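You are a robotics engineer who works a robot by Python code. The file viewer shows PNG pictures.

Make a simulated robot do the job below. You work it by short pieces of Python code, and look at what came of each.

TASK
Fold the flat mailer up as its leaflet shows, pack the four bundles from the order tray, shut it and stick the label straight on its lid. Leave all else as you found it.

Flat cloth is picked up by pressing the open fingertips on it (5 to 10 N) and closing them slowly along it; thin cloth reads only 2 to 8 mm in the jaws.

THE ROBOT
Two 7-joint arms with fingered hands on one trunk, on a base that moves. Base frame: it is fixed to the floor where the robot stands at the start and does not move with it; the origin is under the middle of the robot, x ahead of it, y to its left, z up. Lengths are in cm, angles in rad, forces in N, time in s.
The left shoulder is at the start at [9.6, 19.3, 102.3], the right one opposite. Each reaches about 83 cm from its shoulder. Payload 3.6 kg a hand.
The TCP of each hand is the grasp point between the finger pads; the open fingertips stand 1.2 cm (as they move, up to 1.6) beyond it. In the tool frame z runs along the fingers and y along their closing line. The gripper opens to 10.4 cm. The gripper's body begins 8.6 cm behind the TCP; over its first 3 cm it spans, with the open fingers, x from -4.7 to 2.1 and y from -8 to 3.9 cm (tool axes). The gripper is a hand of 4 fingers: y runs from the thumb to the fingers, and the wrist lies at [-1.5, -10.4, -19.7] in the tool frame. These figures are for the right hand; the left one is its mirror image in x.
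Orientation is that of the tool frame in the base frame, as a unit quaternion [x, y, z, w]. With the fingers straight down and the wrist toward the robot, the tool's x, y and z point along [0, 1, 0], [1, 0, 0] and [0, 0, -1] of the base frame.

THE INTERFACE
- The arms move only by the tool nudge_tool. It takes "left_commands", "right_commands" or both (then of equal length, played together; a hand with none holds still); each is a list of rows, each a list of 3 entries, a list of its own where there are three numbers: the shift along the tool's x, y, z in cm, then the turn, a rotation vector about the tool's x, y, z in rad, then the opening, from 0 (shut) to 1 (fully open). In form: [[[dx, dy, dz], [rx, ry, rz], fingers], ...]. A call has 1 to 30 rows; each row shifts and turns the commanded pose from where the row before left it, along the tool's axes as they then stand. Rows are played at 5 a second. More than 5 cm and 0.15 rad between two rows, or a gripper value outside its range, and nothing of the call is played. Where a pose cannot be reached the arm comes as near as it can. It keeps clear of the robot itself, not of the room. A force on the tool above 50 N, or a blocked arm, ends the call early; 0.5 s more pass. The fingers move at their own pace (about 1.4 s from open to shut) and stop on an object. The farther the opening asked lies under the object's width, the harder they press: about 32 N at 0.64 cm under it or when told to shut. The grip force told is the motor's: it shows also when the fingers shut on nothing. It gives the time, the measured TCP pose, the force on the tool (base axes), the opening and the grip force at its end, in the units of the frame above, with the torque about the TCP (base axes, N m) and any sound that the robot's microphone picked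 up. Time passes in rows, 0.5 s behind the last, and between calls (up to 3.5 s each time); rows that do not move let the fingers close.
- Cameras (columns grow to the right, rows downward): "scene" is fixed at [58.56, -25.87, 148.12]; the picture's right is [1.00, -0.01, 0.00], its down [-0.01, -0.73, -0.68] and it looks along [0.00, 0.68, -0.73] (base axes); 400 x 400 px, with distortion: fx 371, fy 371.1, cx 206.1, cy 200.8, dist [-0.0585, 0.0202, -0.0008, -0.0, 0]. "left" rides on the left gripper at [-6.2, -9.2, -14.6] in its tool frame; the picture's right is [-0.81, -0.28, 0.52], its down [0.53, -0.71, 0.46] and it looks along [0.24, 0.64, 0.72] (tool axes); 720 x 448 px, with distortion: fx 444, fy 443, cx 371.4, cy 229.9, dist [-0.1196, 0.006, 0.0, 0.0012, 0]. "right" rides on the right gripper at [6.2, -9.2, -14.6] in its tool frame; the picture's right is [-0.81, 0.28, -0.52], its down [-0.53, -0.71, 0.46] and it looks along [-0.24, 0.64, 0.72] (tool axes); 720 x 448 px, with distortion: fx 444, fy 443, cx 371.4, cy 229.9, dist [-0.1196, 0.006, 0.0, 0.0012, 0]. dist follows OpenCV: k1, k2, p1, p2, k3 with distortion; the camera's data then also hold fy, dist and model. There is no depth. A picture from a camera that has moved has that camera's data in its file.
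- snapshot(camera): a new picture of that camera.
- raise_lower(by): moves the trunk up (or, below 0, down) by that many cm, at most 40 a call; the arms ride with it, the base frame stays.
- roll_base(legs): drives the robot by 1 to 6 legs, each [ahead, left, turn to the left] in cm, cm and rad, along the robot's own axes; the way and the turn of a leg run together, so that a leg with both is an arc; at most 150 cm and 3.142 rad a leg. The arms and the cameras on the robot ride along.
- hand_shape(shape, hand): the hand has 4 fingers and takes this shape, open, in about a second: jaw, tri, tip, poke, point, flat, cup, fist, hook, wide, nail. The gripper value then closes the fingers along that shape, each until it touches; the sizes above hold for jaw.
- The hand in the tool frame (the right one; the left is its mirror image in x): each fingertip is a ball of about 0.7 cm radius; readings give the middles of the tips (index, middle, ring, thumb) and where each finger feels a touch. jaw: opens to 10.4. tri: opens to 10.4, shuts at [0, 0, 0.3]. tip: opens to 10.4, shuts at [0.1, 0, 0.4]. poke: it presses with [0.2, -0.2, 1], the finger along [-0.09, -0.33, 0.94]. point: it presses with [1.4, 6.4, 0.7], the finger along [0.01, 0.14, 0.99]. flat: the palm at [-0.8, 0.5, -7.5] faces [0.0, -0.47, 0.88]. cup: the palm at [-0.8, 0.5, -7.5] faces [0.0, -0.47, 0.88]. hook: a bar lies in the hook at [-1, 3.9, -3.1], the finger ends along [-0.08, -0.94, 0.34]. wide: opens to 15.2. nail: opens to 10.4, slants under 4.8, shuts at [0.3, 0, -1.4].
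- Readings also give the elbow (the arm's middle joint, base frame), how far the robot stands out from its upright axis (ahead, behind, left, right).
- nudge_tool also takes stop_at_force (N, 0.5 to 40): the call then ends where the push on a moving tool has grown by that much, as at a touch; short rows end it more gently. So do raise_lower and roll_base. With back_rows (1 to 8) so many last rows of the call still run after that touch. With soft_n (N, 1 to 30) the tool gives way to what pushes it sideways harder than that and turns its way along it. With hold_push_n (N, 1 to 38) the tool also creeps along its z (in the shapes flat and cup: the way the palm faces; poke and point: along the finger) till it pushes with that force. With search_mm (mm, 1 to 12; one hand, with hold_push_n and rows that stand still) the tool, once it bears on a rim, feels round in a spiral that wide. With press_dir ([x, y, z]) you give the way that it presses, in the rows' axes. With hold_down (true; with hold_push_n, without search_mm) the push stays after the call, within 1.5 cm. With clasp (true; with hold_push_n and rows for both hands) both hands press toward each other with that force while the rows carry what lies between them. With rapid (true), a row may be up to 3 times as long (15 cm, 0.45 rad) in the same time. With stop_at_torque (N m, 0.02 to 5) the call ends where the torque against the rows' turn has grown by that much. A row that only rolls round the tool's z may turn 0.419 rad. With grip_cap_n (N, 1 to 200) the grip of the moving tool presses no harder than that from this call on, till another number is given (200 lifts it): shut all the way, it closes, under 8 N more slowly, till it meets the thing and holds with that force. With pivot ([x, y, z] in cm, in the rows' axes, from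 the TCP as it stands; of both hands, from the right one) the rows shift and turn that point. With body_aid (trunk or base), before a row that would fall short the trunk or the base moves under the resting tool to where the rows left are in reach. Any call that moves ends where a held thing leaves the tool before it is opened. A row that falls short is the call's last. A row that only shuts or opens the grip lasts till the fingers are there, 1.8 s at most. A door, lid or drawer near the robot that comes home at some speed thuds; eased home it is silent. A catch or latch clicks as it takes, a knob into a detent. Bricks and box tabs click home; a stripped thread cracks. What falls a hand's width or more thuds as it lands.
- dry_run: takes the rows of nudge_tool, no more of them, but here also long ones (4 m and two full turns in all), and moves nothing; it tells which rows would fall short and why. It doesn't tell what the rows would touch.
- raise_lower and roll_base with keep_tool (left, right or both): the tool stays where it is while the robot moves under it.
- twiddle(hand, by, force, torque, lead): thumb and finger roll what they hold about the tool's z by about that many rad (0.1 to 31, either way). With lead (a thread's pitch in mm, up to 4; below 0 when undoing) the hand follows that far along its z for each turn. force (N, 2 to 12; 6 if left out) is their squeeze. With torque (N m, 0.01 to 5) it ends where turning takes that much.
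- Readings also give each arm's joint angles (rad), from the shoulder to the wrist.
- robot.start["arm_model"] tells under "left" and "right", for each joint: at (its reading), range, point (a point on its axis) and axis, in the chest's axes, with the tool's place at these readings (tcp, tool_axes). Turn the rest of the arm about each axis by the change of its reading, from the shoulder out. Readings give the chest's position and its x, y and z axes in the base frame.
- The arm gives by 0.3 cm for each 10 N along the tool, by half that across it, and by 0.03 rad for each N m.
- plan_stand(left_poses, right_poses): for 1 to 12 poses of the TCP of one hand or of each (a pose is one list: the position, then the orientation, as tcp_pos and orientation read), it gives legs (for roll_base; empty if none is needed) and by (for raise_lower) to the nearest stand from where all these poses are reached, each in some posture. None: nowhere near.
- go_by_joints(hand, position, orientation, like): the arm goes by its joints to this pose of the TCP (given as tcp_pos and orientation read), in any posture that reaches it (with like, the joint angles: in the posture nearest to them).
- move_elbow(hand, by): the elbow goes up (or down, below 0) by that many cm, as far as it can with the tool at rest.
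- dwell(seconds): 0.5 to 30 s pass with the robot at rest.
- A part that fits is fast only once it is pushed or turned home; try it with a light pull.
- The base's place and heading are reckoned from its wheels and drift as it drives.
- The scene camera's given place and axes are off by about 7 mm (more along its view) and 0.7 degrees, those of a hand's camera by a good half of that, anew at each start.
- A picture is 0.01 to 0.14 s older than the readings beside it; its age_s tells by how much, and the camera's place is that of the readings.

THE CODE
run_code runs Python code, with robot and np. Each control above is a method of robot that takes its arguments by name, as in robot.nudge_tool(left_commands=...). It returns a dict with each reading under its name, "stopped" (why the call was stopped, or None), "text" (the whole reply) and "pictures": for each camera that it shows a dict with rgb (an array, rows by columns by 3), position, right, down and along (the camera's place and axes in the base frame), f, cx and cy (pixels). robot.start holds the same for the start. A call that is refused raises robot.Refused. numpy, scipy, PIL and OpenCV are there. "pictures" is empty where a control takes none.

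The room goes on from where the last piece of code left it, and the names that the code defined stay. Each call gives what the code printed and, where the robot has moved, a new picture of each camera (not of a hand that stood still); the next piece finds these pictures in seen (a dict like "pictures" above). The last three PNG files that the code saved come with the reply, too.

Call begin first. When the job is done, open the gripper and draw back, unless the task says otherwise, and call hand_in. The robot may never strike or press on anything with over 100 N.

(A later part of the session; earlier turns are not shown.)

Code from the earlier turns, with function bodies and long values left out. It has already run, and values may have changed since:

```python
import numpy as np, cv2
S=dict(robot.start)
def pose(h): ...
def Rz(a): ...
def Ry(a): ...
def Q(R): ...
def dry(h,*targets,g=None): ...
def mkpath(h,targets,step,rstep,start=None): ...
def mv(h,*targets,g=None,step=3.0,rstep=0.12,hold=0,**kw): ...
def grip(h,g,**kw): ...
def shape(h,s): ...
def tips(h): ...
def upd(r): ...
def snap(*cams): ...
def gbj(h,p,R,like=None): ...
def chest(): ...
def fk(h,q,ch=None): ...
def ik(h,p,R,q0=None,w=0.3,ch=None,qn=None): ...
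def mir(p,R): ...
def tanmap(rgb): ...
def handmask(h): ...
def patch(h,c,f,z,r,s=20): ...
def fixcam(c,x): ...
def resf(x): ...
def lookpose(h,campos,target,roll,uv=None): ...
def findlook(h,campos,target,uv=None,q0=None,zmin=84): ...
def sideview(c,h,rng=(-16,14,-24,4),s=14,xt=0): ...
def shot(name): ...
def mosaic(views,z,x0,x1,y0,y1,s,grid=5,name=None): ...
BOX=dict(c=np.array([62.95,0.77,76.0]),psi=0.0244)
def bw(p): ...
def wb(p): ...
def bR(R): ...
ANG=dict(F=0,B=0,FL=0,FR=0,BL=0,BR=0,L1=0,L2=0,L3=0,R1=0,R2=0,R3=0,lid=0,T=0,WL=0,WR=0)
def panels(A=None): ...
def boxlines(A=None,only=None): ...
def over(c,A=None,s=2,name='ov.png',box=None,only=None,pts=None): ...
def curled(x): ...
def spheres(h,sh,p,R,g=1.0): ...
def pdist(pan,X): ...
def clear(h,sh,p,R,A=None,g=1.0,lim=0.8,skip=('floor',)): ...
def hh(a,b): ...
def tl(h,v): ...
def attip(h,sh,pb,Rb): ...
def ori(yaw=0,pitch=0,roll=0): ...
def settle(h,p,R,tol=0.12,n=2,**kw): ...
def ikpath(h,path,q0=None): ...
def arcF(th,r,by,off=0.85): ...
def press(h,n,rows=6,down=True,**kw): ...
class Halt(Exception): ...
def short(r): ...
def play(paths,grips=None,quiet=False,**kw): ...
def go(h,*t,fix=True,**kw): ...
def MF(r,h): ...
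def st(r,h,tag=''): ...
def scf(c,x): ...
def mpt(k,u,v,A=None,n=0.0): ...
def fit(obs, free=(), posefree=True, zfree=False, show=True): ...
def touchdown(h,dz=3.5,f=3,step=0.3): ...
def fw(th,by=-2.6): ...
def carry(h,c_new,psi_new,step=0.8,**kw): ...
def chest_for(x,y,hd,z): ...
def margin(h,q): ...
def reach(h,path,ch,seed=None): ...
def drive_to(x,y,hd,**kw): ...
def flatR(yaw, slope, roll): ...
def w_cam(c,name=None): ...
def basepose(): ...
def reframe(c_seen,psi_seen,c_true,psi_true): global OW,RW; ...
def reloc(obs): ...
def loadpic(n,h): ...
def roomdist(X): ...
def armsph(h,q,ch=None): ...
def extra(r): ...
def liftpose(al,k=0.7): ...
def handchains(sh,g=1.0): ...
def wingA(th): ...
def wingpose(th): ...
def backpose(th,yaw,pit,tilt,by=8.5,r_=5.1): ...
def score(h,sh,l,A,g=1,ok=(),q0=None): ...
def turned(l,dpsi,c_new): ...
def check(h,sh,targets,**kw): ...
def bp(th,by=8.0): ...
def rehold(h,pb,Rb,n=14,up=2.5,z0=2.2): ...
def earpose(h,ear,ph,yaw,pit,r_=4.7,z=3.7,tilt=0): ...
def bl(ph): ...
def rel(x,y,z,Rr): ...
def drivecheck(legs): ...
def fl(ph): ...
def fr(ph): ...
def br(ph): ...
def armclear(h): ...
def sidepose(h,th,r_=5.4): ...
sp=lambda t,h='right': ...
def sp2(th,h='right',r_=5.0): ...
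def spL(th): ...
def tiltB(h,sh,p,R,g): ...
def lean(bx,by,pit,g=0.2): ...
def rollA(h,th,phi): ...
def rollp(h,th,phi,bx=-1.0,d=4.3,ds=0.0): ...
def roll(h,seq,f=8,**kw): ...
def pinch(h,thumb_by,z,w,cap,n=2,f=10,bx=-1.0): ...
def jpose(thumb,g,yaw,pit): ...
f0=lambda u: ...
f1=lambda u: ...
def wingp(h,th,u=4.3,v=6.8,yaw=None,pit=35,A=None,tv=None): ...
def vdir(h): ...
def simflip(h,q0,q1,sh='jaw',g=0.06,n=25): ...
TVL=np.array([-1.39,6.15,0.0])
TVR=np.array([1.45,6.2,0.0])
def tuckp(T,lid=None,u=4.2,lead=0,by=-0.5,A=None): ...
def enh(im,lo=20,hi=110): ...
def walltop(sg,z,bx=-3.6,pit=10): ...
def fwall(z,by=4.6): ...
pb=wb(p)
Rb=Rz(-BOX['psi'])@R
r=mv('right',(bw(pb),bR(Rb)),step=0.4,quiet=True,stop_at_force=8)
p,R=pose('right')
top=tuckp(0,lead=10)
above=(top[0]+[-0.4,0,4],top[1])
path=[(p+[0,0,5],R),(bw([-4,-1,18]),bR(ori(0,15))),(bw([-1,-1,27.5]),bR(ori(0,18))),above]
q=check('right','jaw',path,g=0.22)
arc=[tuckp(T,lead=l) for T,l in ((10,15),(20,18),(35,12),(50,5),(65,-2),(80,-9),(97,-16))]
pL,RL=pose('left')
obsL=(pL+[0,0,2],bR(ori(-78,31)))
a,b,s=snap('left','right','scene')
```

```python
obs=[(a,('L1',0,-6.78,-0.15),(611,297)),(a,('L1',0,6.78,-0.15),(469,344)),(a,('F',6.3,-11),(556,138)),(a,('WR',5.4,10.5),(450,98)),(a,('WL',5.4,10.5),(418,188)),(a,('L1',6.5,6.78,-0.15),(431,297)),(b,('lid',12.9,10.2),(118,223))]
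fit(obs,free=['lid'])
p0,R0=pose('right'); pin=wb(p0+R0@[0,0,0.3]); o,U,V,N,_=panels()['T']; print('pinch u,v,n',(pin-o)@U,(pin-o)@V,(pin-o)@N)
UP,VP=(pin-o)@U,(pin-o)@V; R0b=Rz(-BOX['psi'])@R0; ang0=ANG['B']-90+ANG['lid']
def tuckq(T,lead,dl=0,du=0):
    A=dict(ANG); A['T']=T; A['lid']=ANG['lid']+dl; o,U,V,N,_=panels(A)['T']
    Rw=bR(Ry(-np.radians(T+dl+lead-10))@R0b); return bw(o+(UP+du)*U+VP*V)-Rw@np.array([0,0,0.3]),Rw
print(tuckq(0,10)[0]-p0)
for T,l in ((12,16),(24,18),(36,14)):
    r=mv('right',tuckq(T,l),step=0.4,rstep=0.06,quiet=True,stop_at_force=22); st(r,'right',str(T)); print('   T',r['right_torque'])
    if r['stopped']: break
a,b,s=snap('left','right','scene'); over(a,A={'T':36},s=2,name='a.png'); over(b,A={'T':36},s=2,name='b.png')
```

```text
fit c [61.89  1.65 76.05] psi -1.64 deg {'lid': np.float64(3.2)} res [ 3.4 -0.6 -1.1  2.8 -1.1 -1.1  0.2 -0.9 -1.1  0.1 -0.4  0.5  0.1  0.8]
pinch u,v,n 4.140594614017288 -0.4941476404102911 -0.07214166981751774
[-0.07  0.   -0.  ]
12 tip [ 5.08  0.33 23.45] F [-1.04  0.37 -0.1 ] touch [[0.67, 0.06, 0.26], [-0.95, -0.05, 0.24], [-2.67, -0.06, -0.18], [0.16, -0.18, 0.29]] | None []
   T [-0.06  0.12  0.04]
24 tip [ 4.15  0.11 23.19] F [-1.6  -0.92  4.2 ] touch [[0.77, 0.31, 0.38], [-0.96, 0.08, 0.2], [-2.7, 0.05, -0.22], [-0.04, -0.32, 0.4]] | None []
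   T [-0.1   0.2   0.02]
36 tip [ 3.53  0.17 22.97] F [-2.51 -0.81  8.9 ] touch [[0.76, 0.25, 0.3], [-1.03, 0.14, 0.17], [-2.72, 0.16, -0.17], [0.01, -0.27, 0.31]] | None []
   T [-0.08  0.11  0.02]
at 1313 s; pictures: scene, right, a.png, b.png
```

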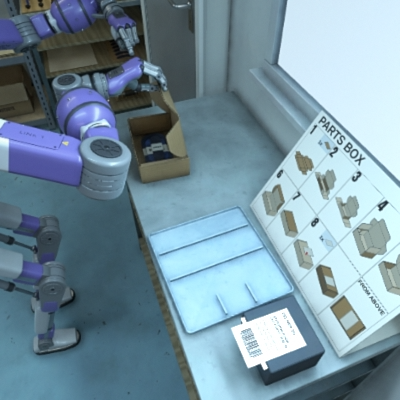

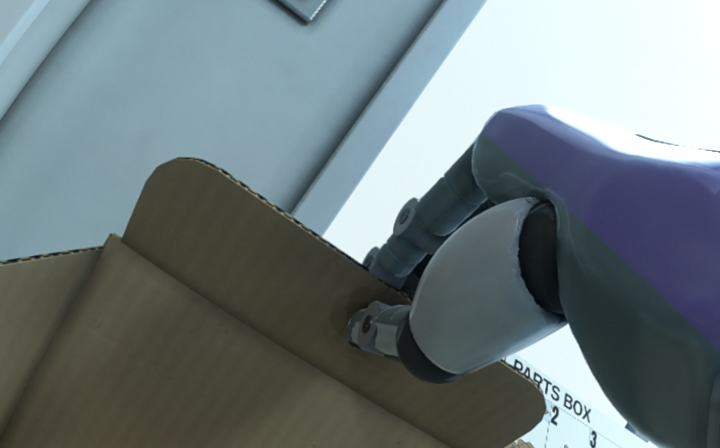

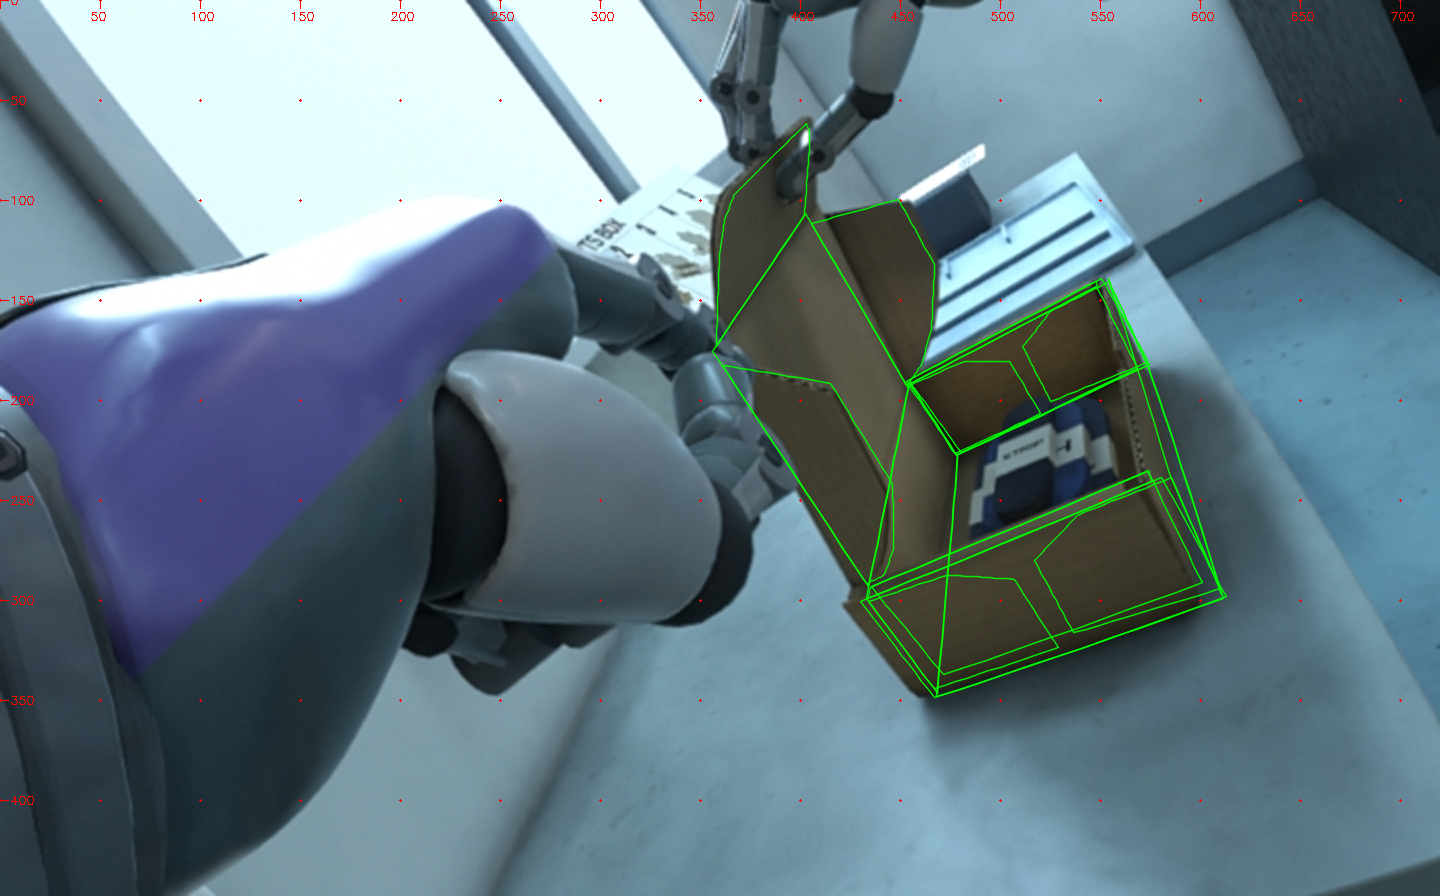

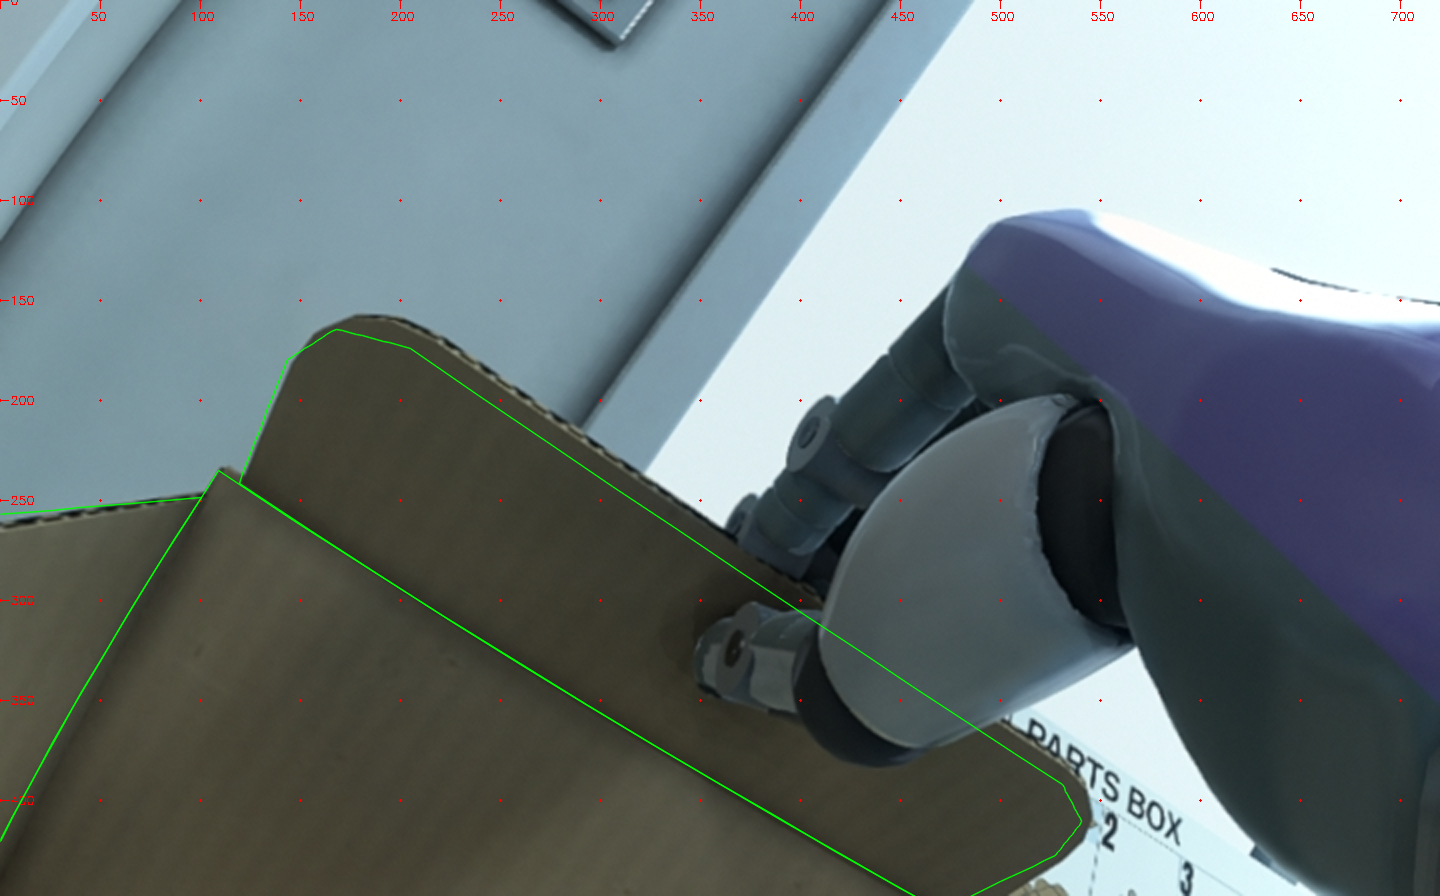

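```python
for T,l in ((50,9),(64,3),(78,-4),(90,-10)):
    r=mv('right',tuckq(T,l),step=0.4,rstep=0.06,quiet=True,stop_at_force=15); st(r,'right',str(T)); print('   T',r['right_torque'],r['right_joint angles'])
    if r['stopped']: break
a,b,s=snap('left','right','scene'); over(a,A={'T':90},s=2,name='a.png'); over(b,A={'T':90},s=2,name='b.png')
```

```text
50 tip [ 2.72  0.4  22.2 ] F [-2.86  1.22 10.9 ] touch [[0.73, 0.19, 0.37], [-1.08, 0.09, 0.26], [-2.87, 0.14, -0.26], [0.06, -0.17, 0.3]] | None []
   T [-0.06 -0.03 -0.01] [1.749, 0.429, -1.737, 2.183, -0.618, -1.782, 1.553]
64 tip [ 2.13  0.22 21.07] F [-1.69  3.03  8.2 ] touch [[0.67, 0.19, 0.35], [-1.06, 0.1, 0.33], [-2.68, 0.0, -0.15], [0.0, -0.27, 0.25]] | None []
   T [-0.02 -0.1   0.07] [1.641, 0.428, -1.758, 2.114, -0.86, -1.759, 1.557]
78 tip [ 1.86 -0.11 20.07] F [-1.24  1.29  7.8 ] touch [[0.67, 0.11, 0.4], [-0.95, 0.03, 0.32], [-2.69, -0.09, 0.03], [0.07, -0.18, 0.3]] | None []
   T [-0.02 -0.09 -0.01] [1.56, 0.426, -1.775, 2.019, -1.066, -1.721, 1.607]
90 tip [ 1.68  0.08 19.37] F [-1.89 -1.45  7.7 ] touch [[0.7, 0.13, 0.58], [-0.93, 0.04, 0.42], [-2.68, -0.07, -0.05], [0.01, -0.28, 0.11]] | None []
   T [ 0.03 -0.18  0.03] [1.491, 0.407, -1.765, 1.918, -1.222, -1.703, 1.637]
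at 1317 s; pictures: scene, right, a.png, b.png
```

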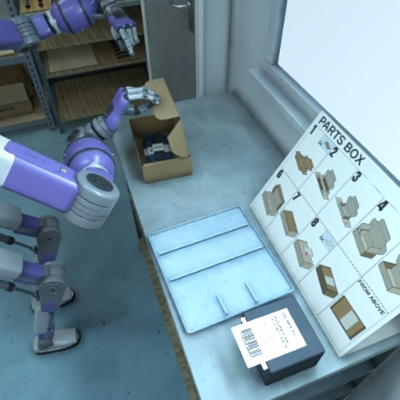

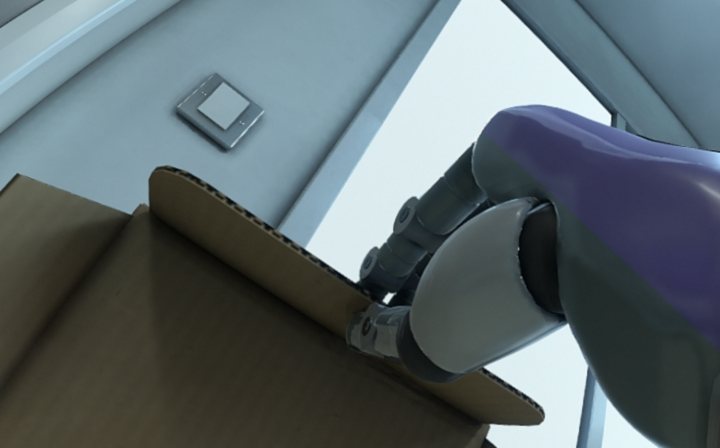

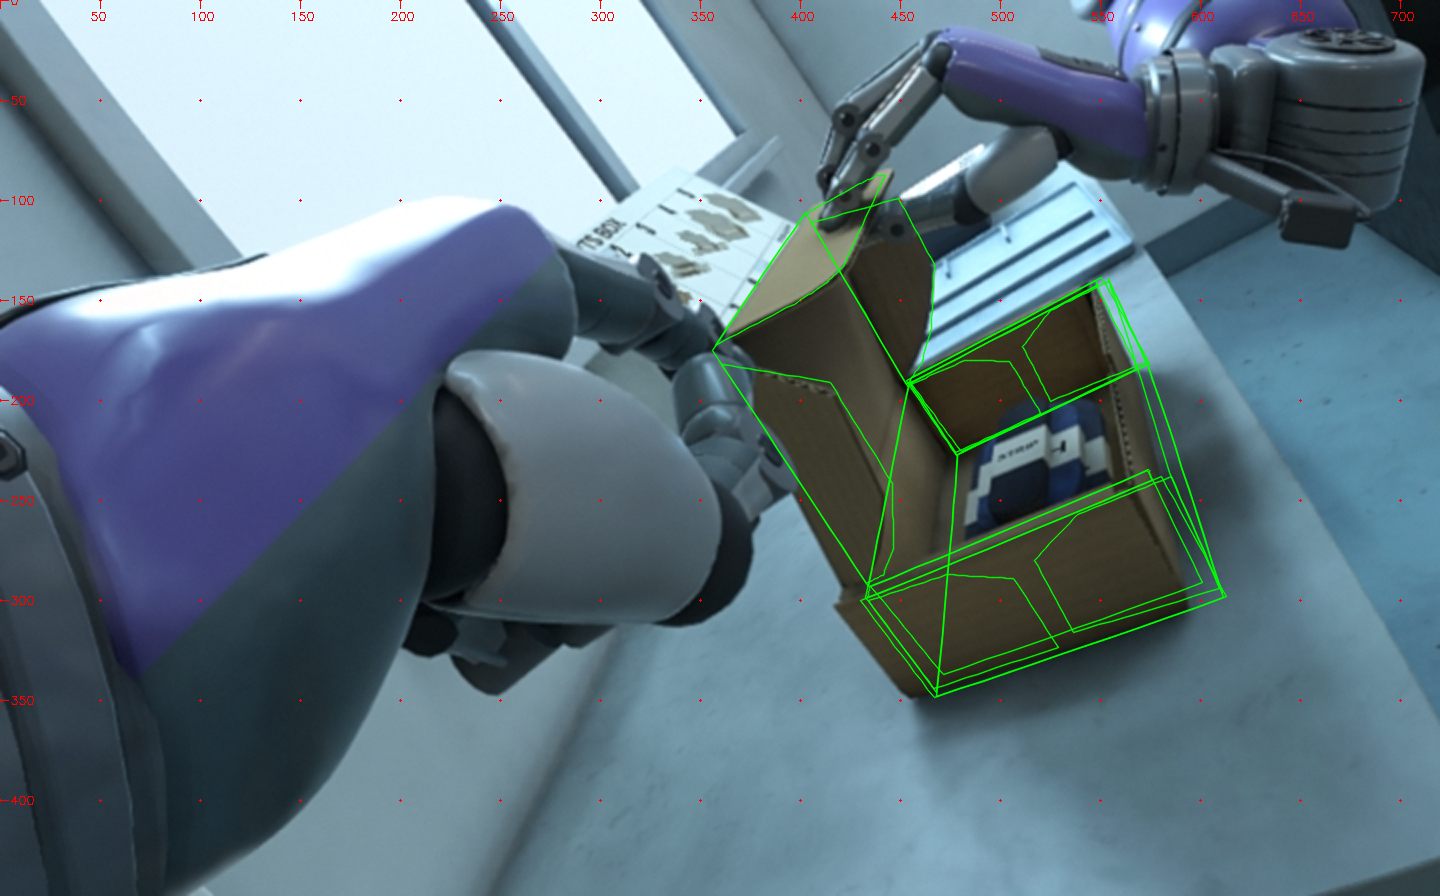

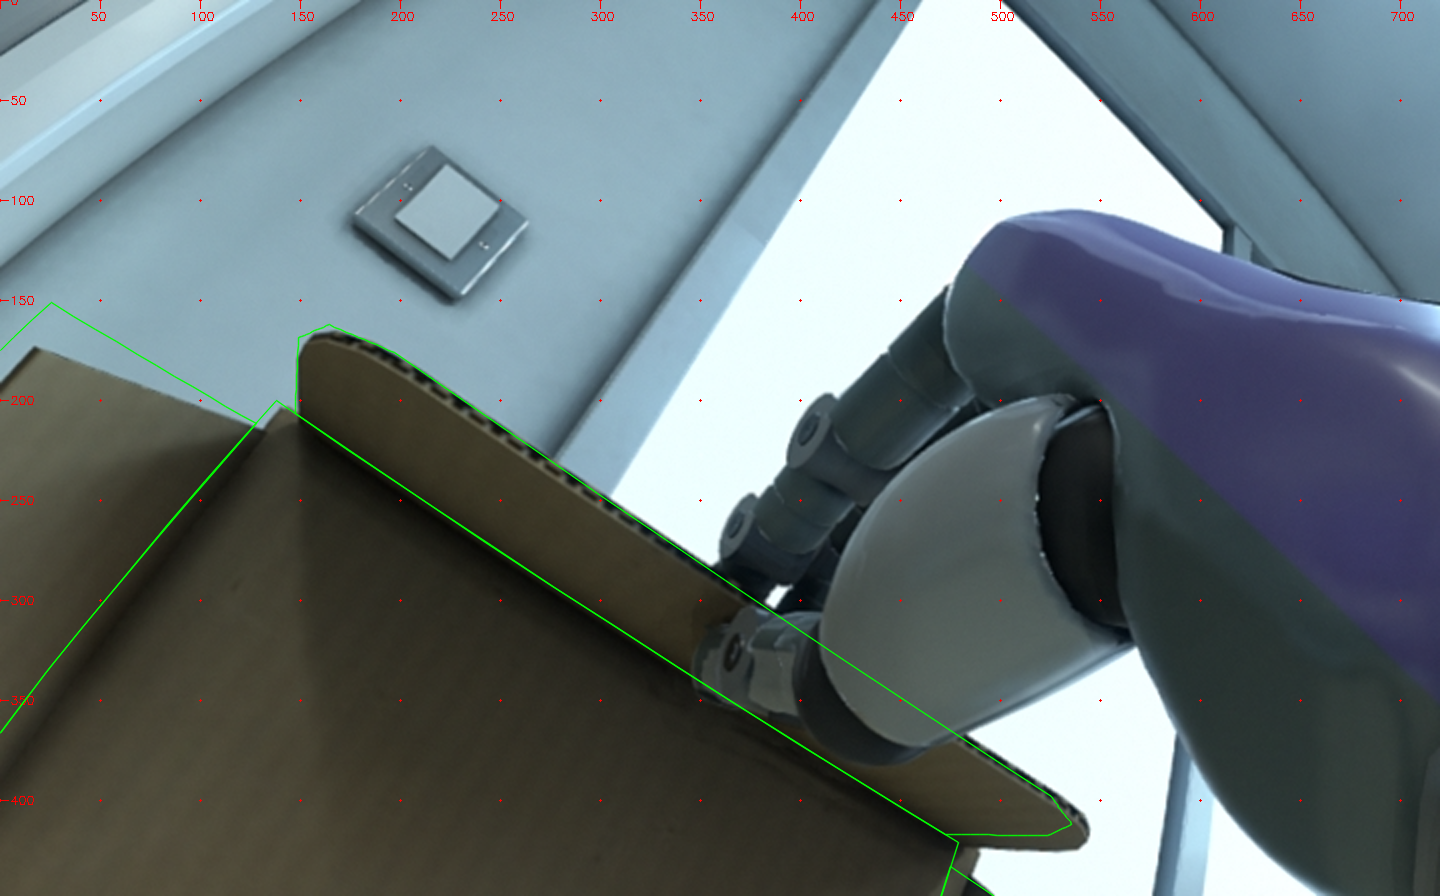

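```python
ANG['T']=88
obs=[(a,('L1',0,-6.78,-0.15),(595,303)),(a,('L1',0,6.78,-0.15),(457,349)),(a,('F',6.3,-11),(547,144)),(a,('WL',5.4,10.5),(416,196)),(a,('L1',6.5,6.78,-0.15),(417,302)),(a,('F',6.3,11),(569,245)),
 (b,('lid',12.9,10.2),(140,204)),(b,('lid',12.9,-10.2),(490,425)),(b,('WL',5.4,10.5),(18,174)),(b,('T',5.7,5),('T',5.7,-5),(250,215)),(b,('T',5.7,5),('T',5.7,-5),(500,384)),(a,('T',5.7,5),('T',5.7,-5),(430,120))]
fit(obs,free=['lid','T','B'])
over(a,s=2,name='a.png')
p0,R0=pose('right'); pin=wb(p0+R0@[0,0,0.3]); o,U,V,N,_=panels()['T']; print('pinch u,v,n',(pin-o)@U,(pin-o)@V,(pin-o)@N)
```

```text
fit c [62.95  1.37 76.05] psi -2.83 deg {'lid': np.float64(10.3), 'T': np.float64(83.9), 'B': np.float64(89.9)} res [ 2.2  0.7 -2.3  1.3 -0.1 -2.2  0.8  2.1  0.3  0.2 -1.1 -3.   1.6  2.2 -1.1  1.1 -0.2 -1.6 -1.   2.4 -0.6]
pinch u,v,n 3.9014720987350353 -0.29111522508995785 -0.19671448086332047
at 1317 s; pictures: a.png
```

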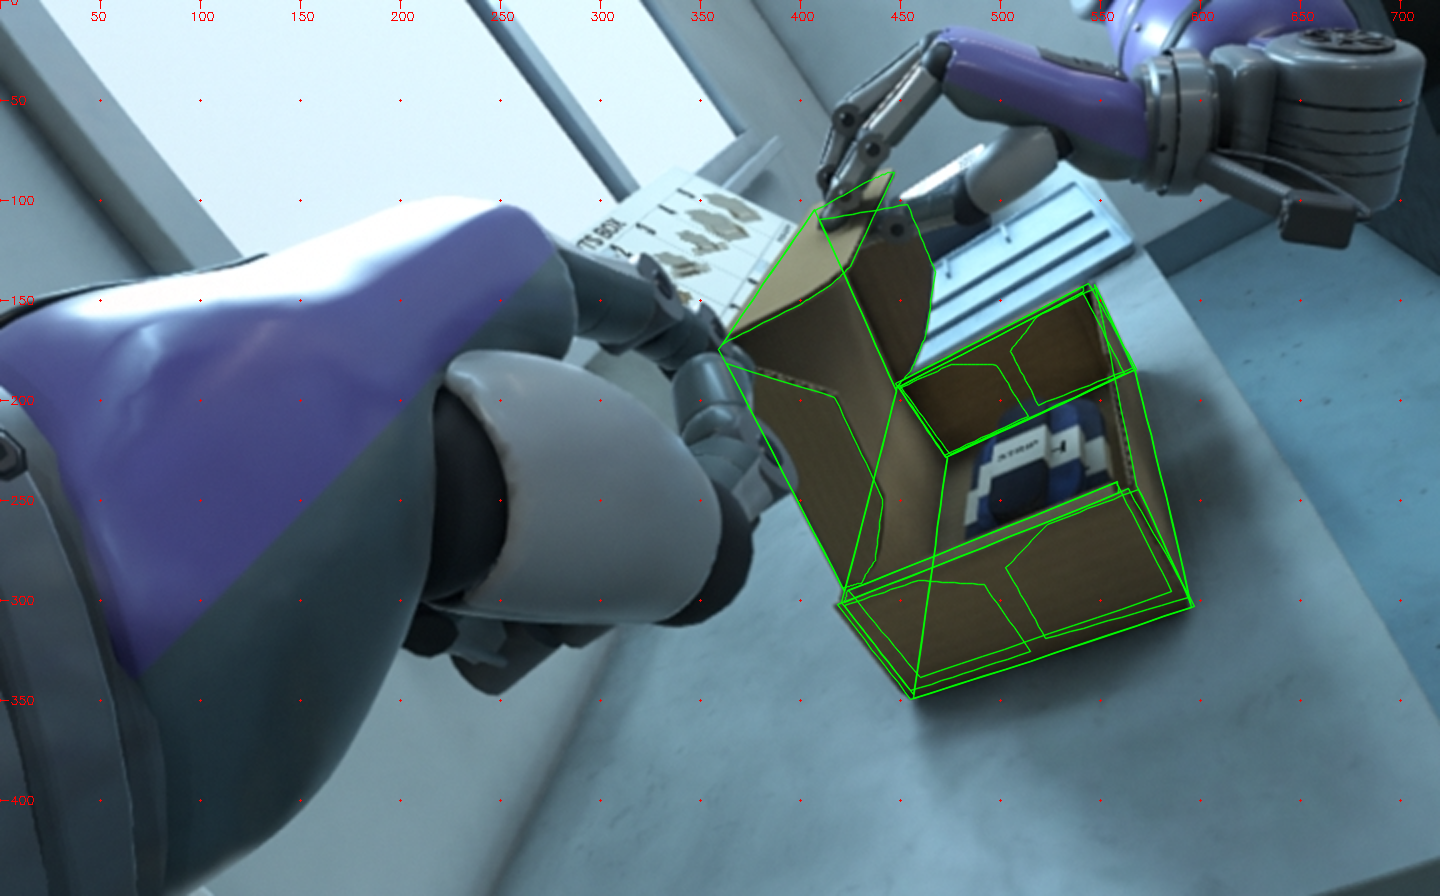

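```python
UP,VP,NP=(pin-o)@U,(pin-o)@V,(pin-o)@N
def tuckq(T,lid,dp):
    A=dict(ANG); A['T']=T; A['lid']=lid; o,U,V,N,_=panels(A)['T']
    Rw=bR(Ry(-np.radians(dp)))@Rz(-BOX['psi'])@R0; return bw(o+UP*U+VP*V+NP*N)-Rw@np.array([0,0,0.3]),Rw
r=mv('right',tuckq(90,9.5,4),tuckq(97,9,8),step=0.3,rstep=0.06,quiet=True,stop_at_force=12); st(r,'right','97')
a,b=snap('left','right'); over(a,A={'T':97,'lid':9},s=2,name='a0.png')
r=mv('right',tuckq(85,7,0),tuckq(75,5.5,-6),tuckq(66,4.5,-12),step=0.4,rstep=0.06,quiet=True,stop_at_force=15); st(r,'right','66')
grip('right',0.25)
p,R=pose('right'); go('right',(p-5*R[:,2],R),step=1.0)
ANG.update(T=64,lid=4)
a,b,s=snap('left','right','scene'); over(a,s=2,name='a.png'); over(b,s=2,name='b.png')
```

```text
97 tip [ 1.02  0.42 18.5 ] F [-1.83  0.22  8.7 ] touch [[0.6, 0.14, 0.5], [-1.23, 0.04, 0.55], [-2.71, -0.07, 0.12], [-0.03, -0.28, 0.06]] | None []
66 tip [ 2.49  0.43 20.81] F [-0.52 -0.88  2.1 ] touch [[0.54, 0.13, 0.37], [-1.12, -0.06, 0.32], [-2.69, -0.27, 0.02], [0.09, -0.29, 0.22]] | None []
t=1322.4 stop=None
  right p=[64.91  1.08 96.51] F=[-0.2  -0.88  0.  ] T=[-0.01  0.    0.  ] w=2.77 gf=0.1
  ! left_mean force: [0.19, 0.05, -0.03]
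  ! right_mean force: [-0.32, -0.51, 1.17]
  ! stops so far: 1
  right at [60.23  1.29 98.2 ] err [0.03 0.09 0.04] F=[ 0.19 -0.07  0.1 ] q=[ 1.46  0.42 -1.62  2.21 -1.01 -1.72  1.36]
at 1324 s; pictures: scene, right, a0.png, a.png, b.png
```

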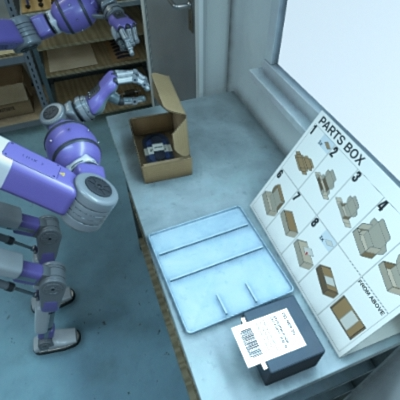

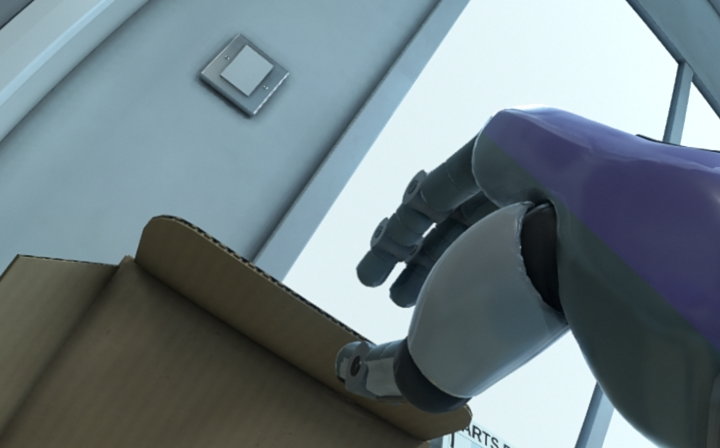

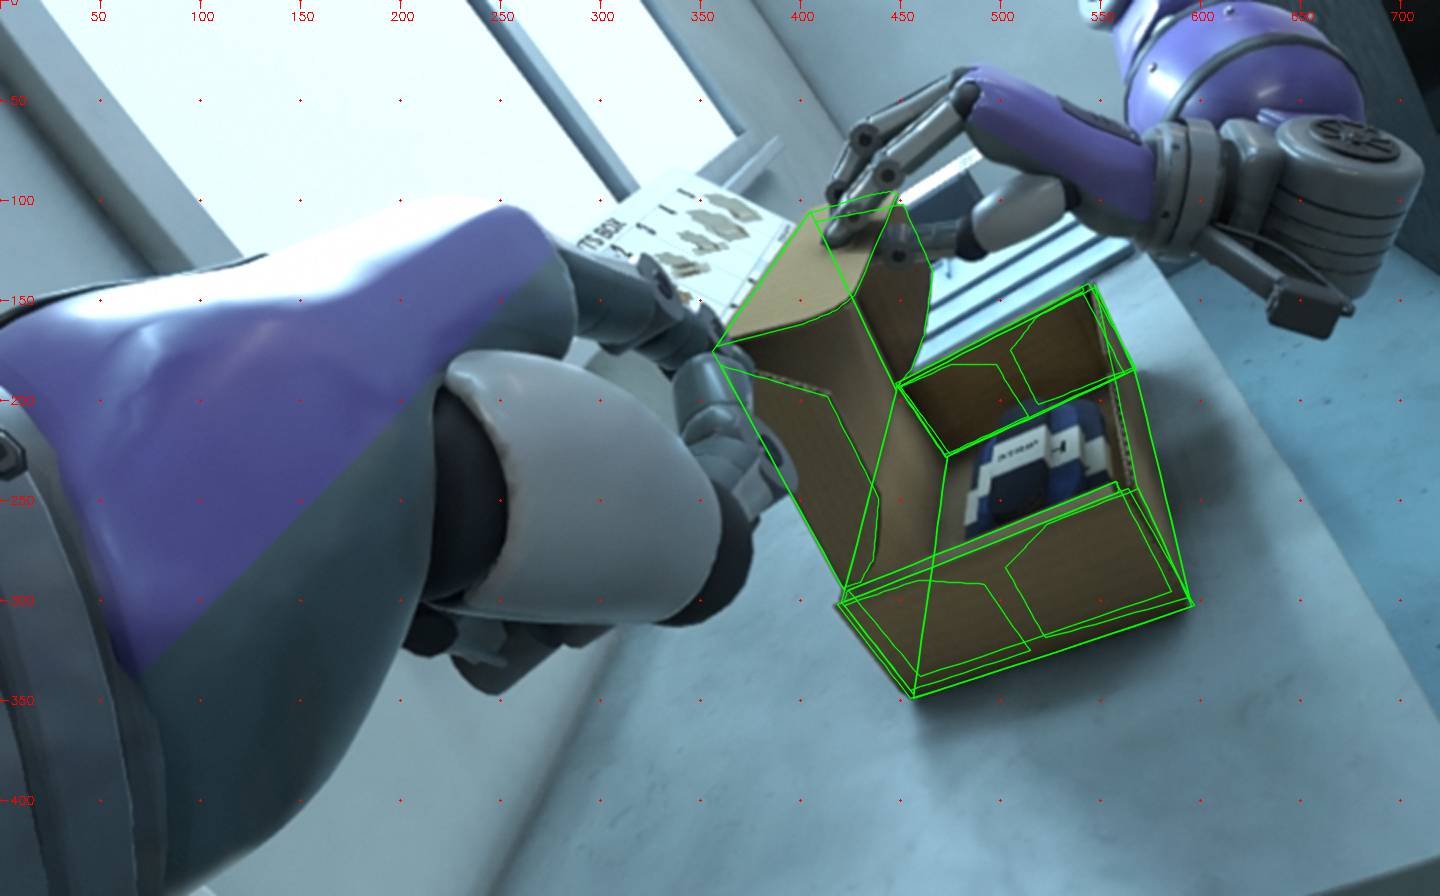

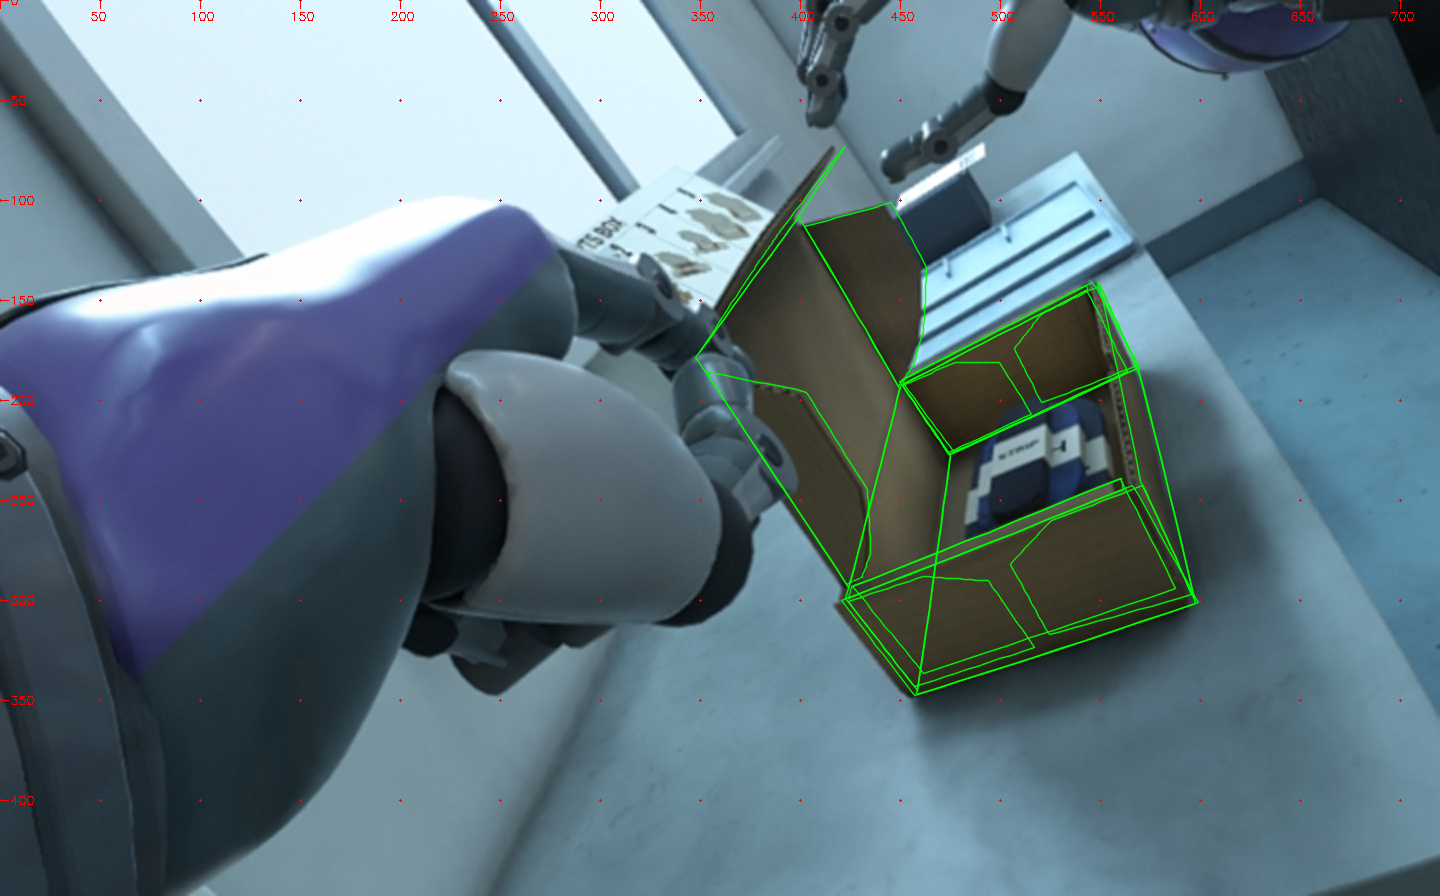

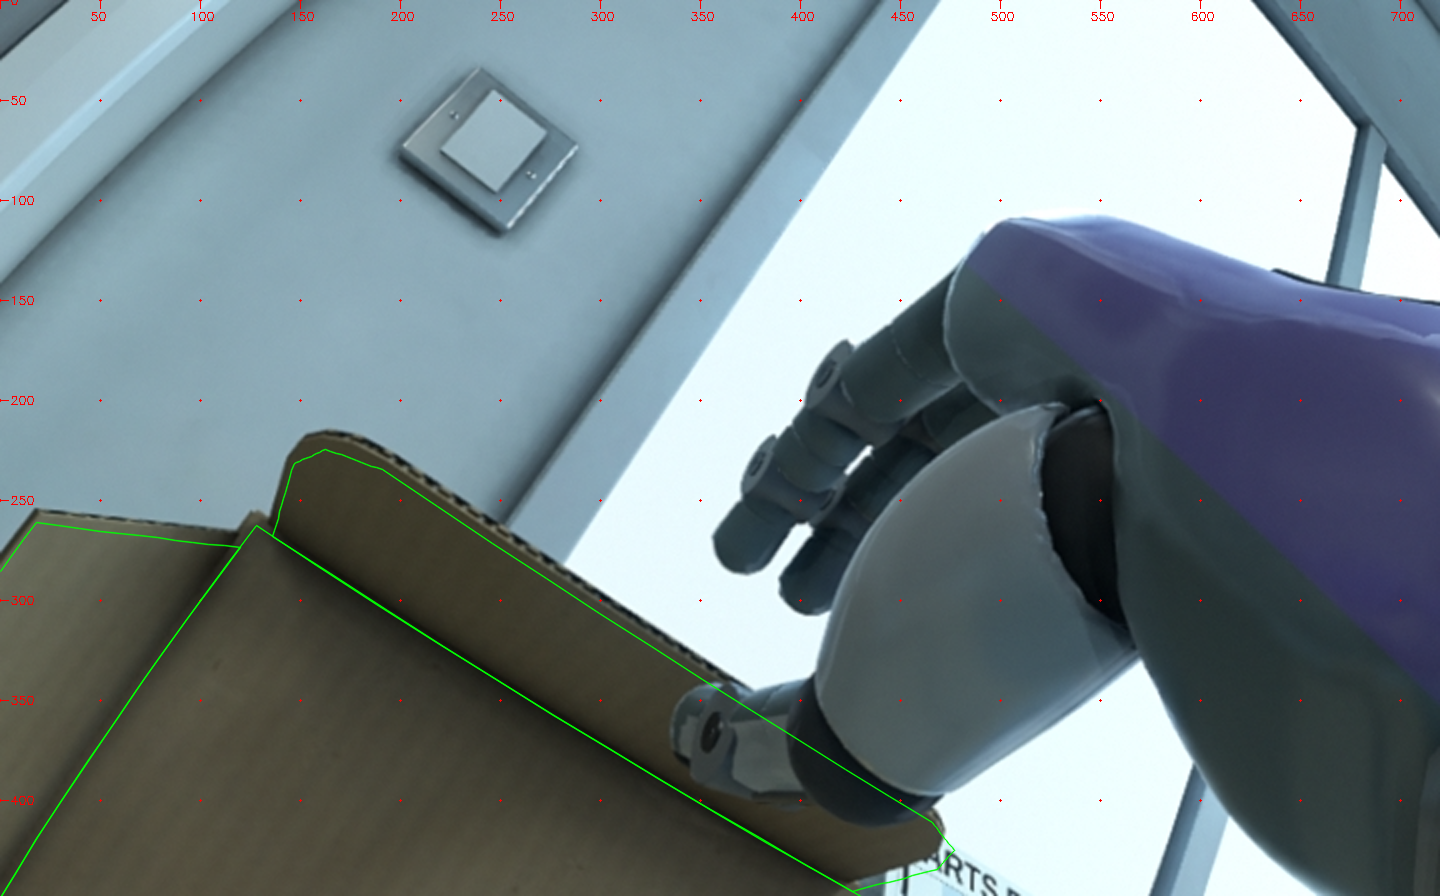

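```python
ANG.update(T=62,lid=3.5,WL=60,WR=58)
UW,VW=3.5,9.4
def wp(h,th,lid,u=UW,v=VW,yaw=None): return wingp(h,th,u=u,v=v,A={**ANG,'lid':lid},tv=TVL if h=='left' else TVR,yaw=yaw)
seq=[(40,3.5),(58,4),(70,5),(82,6),(96,7),(96,20),(96,35),(96,48),(96,60)]
pR,RR=pose('right')
t1=(pR+[-3,-12,2],bR(ori(35,55))); pre=wp('right',40,3.5); t2=(pre[0]+[-3,-5,3],pre[1])
q=check('right','jaw',[t1,t2],g=0.25)
q=check('right','point',[pre],start=t2,q0=q)
for h,q0 in (('right',q),('left',None)):
    path=[wp(h,*x) for x in seq]
    if h=='left': q0=check('left','point',[(path[0][0]+[0,4,2],path[0][1]),path[0]])
    for i in range(1,len(seq)):
        k='WR' if h=='right' else 'WL'
        q0=check(h,'point',[path[i]],start=path[i-1],q0=q0,A={k:seq[i][0]+3,'lid':seq[i][1]+8},boxlim=0.3)
```

```text
check right n=13 reach err 21.17 margin 0.04 qend [ 2.56  1.18 -2.53  2.1  -1.75 -0.19  2.96] {}
Traceback (most recent call last):
  File "code220", line 7, in <module>
    q=check('right','jaw',[t1,t2],g=0.25)
  File "code69", line 8, in check
    if float(t.split('reach err ')[1].split()[0])>0.6: raise Halt('out of reach')
                                                       ^^^^^^^^^^^^^^^^^^^^^^^^^^
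Halt: out of reach
at 1324 s; pictures: none, as the robot has not moved
```

```python
t0=(np.array([57,-2,100.]),ori(0,15)); t1=(np.array([58,-15,97.]),ori(45,20))
q=check('right','jaw',[t0,t1,t2],g=0.25)
q=check('right','point',[pre],start=t2,q0=q)
for h,q0 in (('right',q),('left',None)):
    path=[wp(h,*x) for x in seq]
    if h=='left': q0=check('left','point',[(path[0][0]+[0,4,2],path[0][1]),path[0]])
    for i in range(1,len(seq)):
        k='WR' if h=='right' else 'WL'
        q0=check(h,'point',[path[i]],start=path[i-1],q0=q0,A={k:seq[i][0]+3,'lid':seq[i][1]+2},boxlim=0.3)
print(dry('right',t0,t1,t2))
```

```text
check right n=18 reach err 2.51 margin 0.04 qend [ 1.14  0.34  0.37  1.42  1.46 -1.9  -1.11] {}
Traceback (most recent call last):
  File "code221", line 2, in <module>
    q=check('right','jaw',[t0,t1,t2],g=0.25)
  File "code69", line 8, in check
    if float(t.split('reach err ')[1].split()[0])>0.6: raise Halt('out of reach')
                                                       ^^^^^^^^^^^^^^^^^^^^^^^^^^
Halt: out of reach
at 1324 s; pictures: none, as the robot has not moved
```

```python
t0=(np.array([59,-1,103.]),ori(0,22)); t1=(np.array([60,-15,95.]),ori(45,28))
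print(dry('right',t0,t1,t2))
qR=ik('right',*t2,np.array([1.15,.675,-.25,1.21,1.95,-1.5,-1.38]),w=0.05); print(qR)
q=check('right','point',[pre],start=t2,q0=qR[0])
for h,q0 in (('right',q),('left',None)):
    path=[wp(h,*x) for x in seq]
    if h=='left': q0=check('left','point',[(path[0][0]+[0,4,2],path[0][1]),path[0]])
    for i in range(1,len(seq)):
        k='WR' if h=='right' else 'WL'
        q0=check(h,'point',[path[i]],start=path[i-1],q0=q0,A={k:seq[i][0]+3,'lid':seq[i][1]+2},boxlim=0.3)
```

```text
every row is in reach
right fingertips at the last pose, as now bent (base frame): [[53.3, 40.9, 92.0], [55.1, 41.1, 92.0], [56.7, 41.1, 92.2], [54.2, 37.6, 89.7]]
(array([ 1.09,  0.78, -0.17,  1.42,  1.99, -1.43, -1.19]), np.float64(5.905867253579849e-05), np.float64(1.5932741977954378e-06))
check right n=3 reach err 0.00 margin 0.60 qend [ 1.15  0.66 -0.26  1.35  1.89 -1.36 -1.22] {}
check right n=1 reach err 0.00 margin 0.72 qend [ 1.07  0.68 -0.24  1.47  1.87 -1.28 -1.15] {}
check right n=1 reach err 0.00 margin 0.80 qend [ 1.    0.7  -0.22  1.57  1.85 -1.21 -1.09] {'WR:index': (0.2, 0)}
check right n=1 reach err 0.00 margin 0.85 qend [ 0.94  0.71 -0.2   1.66  1.81 -1.14 -1.03] {'WR:index': (0.1, 0)}
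check right n=1 reach err 0.00 margin 0.77 qend [ 0.89  0.72 -0.19  1.74  1.76 -1.06 -0.96] {'WR:index': (0.0, 0)}
check right n=1 reach err 0.00 margin 0.71 qend [ 0.8   0.73 -0.17  1.8   1.76 -1.03 -0.98] {'WR:index': (0.0, 0)}
check right n=2 reach err 0.00 margin 0.68 qend [ 0.71  0.73 -0.14  1.84  1.77 -1.01 -1.02] {'WR:index': (-0.2, 0)}
check right n=1 reach err 0.00 margin 0.68 qend [ 0.65  0.72 -0.13  1.84  1.77 -0.99 -1.08] {'WR:index': (-0.0, 0)}
check right n=1 reach err 0.00 margin 0.70 qend [ 0.62  0.7  -0.13  1.81  1.77 -0.99 -1.14] {'WR:index': (-0.0, 0)}
check left n=7 reach err 0.00 margin 0.43 qend [ 1.36  0.66 -0.46  1.05  2.02 -1.48 -1.39] {}
check left n=1 reach err 0.00 margin 0.62 qend [ 1.27  0.7  -0.43  1.21  2.02 -1.38 -1.32] {'WL:index': (0.2, 0)}
check left n=1 reach err 0.00 margin 0.71 qend [ 1.19  0.74 -0.4   1.33  2.02 -1.3  -1.27] {'WL:index': (0.2, 0)}
check left n=1 reach err 0.00 margin 0.80 qend [ 1.12  0.77 -0.38  1.44  2.   -1.21 -1.21] {'WL:index': (0.1, 0)}
check left n=1 reach err 0.00 margin 0.88 qend [ 1.06  0.79 -0.37  1.54  1.98 -1.12 -1.15] {'WL:index': (-0.0, 0)}
check left n=1 reach err 0.00 margin 0.87 qend [ 0.98  0.82 -0.34  1.6   1.99 -1.09 -1.17] {'WL:index': (-0.0, 0)}
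check left n=2 reach err 0.00 margin 0.86 qend [ 0.89  0.83 -0.32  1.64  2.   -1.06 -1.21] {'WL:index': (-0.3, 0)}
check left n=1 reach err 0.00 margin 0.85 qend [ 0.83  0.83 -0.31  1.64  2.01 -1.05 -1.26] {'WL:index': (-0.1, 0)}
check left n=1 reach err 0.00 margin 0.85 qend [ 0.79  0.81 -0.31  1.62  2.01 -1.05 -1.32] {'WL:index': (-0.1, 0)}
at 1324 s; pictures: scene
```

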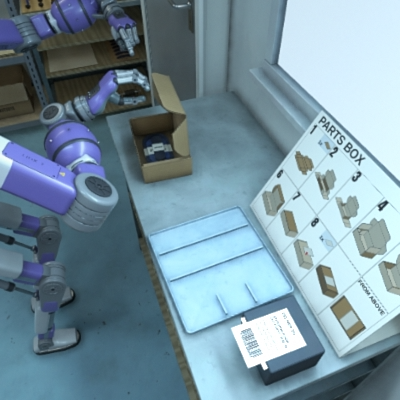

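```python
t0=(np.array([57.5,-1,102.]),ori(0,24)); t1=(np.array([57.5,-16,95.]),ori(45,28))
print(dry('right',t0,t1,t2))
print([c for c in (clear('right','jaw',p,R,None,0.25,2.0) for p,R in mkpath('right',[t0,t1,t2],2,0.15)) if c])
go('right',t0,t1,t2)
shape('right','point'); upd(robot.dwell(seconds=1.5))
pl=wp('left',40,3.5)
go('left',(pl[0]+[0,4,2],pl[1]),pl,step=2); go('right',pre,step=1.5)
a,b,s=snap('left','right','scene'); over(a,s=2,name='a.png'); over(b,s=2,name='b.png')
print(S['left_fingertips'][0],S['right_fingertips'][0])
```

```text
right hand would fall short: row 2 (row 2: joint 4 at its end (1 is at the shoulder); short by 12.6 cm and 0.593 rad; another posture of the arm reaches the last pose; with body_aid the robot looks for a place from which the rows are in reach)
right fingertips at the last pose, as now bent (base frame): [[53.3, 40.9, 92.0], [55.1, 41.1, 92.0], [56.7, 41.1, 92.2], [54.2, 37.6, 89.7]]
[]
  !! ['right hand out of reach, approached as far as the arm can: row 9 (row 9: joint 4 at its end (1 is at the shoulder); short by 1.0 cm and 0.052 rad)']
t=1326.6 stop=None
  right p=[ 57.58  -4.33 100.32] F=[0.67 0.08 0.6 ] T=[-0.    0.02 -0.01] w=2.78 gf=0.1
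  ! right hand out of reach, approached as far as the arm can: row 9 (row 9: joint 4 at its end (1 is at the shoulder); short by 1.0 cm and 0.052 rad)
  ! stops so far: 1
Traceback (most recent call last):
  File "code223", line 4, in <module>
    go('right',t0,t1,t2)
    ~~^^^^^^^^^^^^^^^^^^
Halt: move of right ended early
at 1327 s; pictures: scene, right
```

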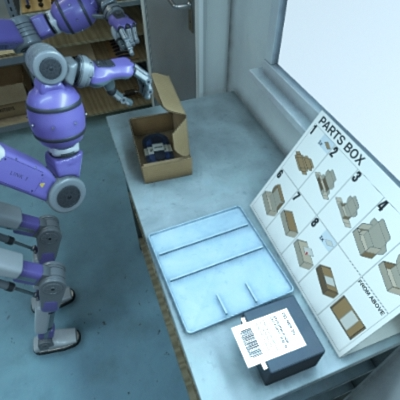

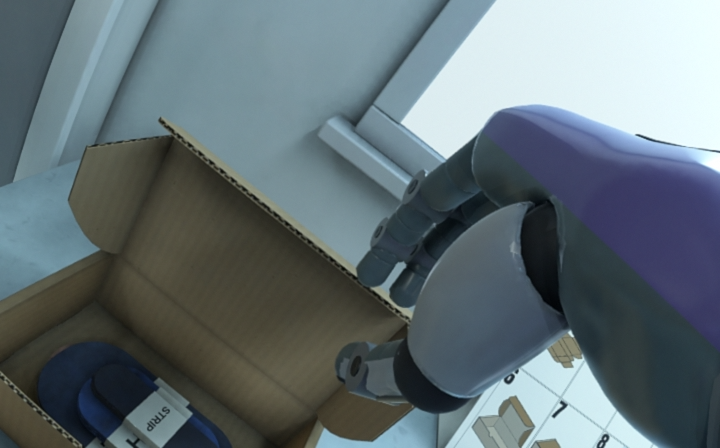

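```python
def okpath(h,sh,path,g,lim=1.5):
    t=dry(h,*path); cl=[c for c in (clear(h,sh,p,R,None,g,lim) for p,R in mkpath(h,path,2,0.15)) if c]
    return t.startswith('every row'),cl,t[:120]
opts=[[(np.array([61,-4,103.]),ori(25,22)),(np.array([61,-17,98.]),ori(60,28)),t2],
      [(np.array([59,-4,101.]),ori(35,22)),(np.array([60,-17,97.]),ori(65,28)),t2],
      [(np.array([63,-4,105.]),ori(25,25)),(np.array([63,-18,101.]),ori(60,30)),t2]]
for o_ in opts: print(okpath('right','jaw',o_,0.25))
```

```text
(True, [], 'every row is in reach\nright fingertips at the last pose, as now bent (base frame): [[53.4, 40.9, 92.1], [55.2, 41.1, 92.')
(True, [], 'every row is in reach\nright fingertips at the last pose, as now bent (base frame): [[53.4, 40.9, 92.2], [55.2, 41.1, 92.')
(True, [], 'every row is in reach\nright fingertips at the last pose, as now bent (base frame): [[53.4, 40.9, 92.1], [55.2, 41.1, 92.')
at 1327 s; pictures: scene
```

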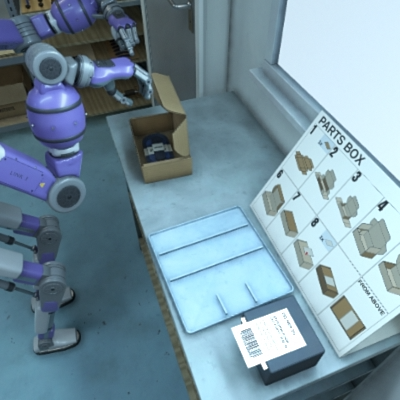

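```python
go('right',*opts[0])
shape('right','point'); upd(robot.dwell(seconds=1.5))
pl=wp('left',40,3.5)
check('right','point',[pre]); 
go('left',(pl[0]+[0,4,2],pl[1]),pl,step=2); go('right',pre,step=1.5)
a,b,s=snap('left','right','scene'); over(a,s=2,name='a.png'); over(b,s=2,name='b.png')
print(S['left_fingertips'][0],S['right_fingertips'][0])
```

```text
right at [ 63.98 -22.72  90.99] err [-0.02 -0.14 -0.1 ] F=[-0.89 -0.11 -0.4 ] q=[ 1.11  0.47  0.21  1.41  1.62 -1.76 -1.11]
right point None [[1.3, 6.31, -0.07], [-0.99, -0.74, -5.49], [-2.53, -1.12, -5.73], [1.8, 3.33, -2.78]]
check right n=3 reach err 0.00 margin 0.28 qend [ 1.13  0.38  0.12  1.34  1.53 -1.66 -1.17] {}
  left at [68.93 19.83 88.15] err [0.13 0.06 0.04] F=[-0.65 -1.25  0.9 ] q=[ 1.37  0.65 -0.47  1.04  2.02 -1.48 -1.41]
  right at [ 66.9  -17.55  88.06] err [-0.1   0.03 -0.03] F=[ 0.72 -0.36  0.2 ] q=[ 1.13  0.38  0.12  1.34  1.53 -1.66 -1.18]
[-1.36, 6.22, 0.04] [1.37, 6.34, -0.07]
at 1338 s; pictures: scene, right, left, a.png, b.png
```

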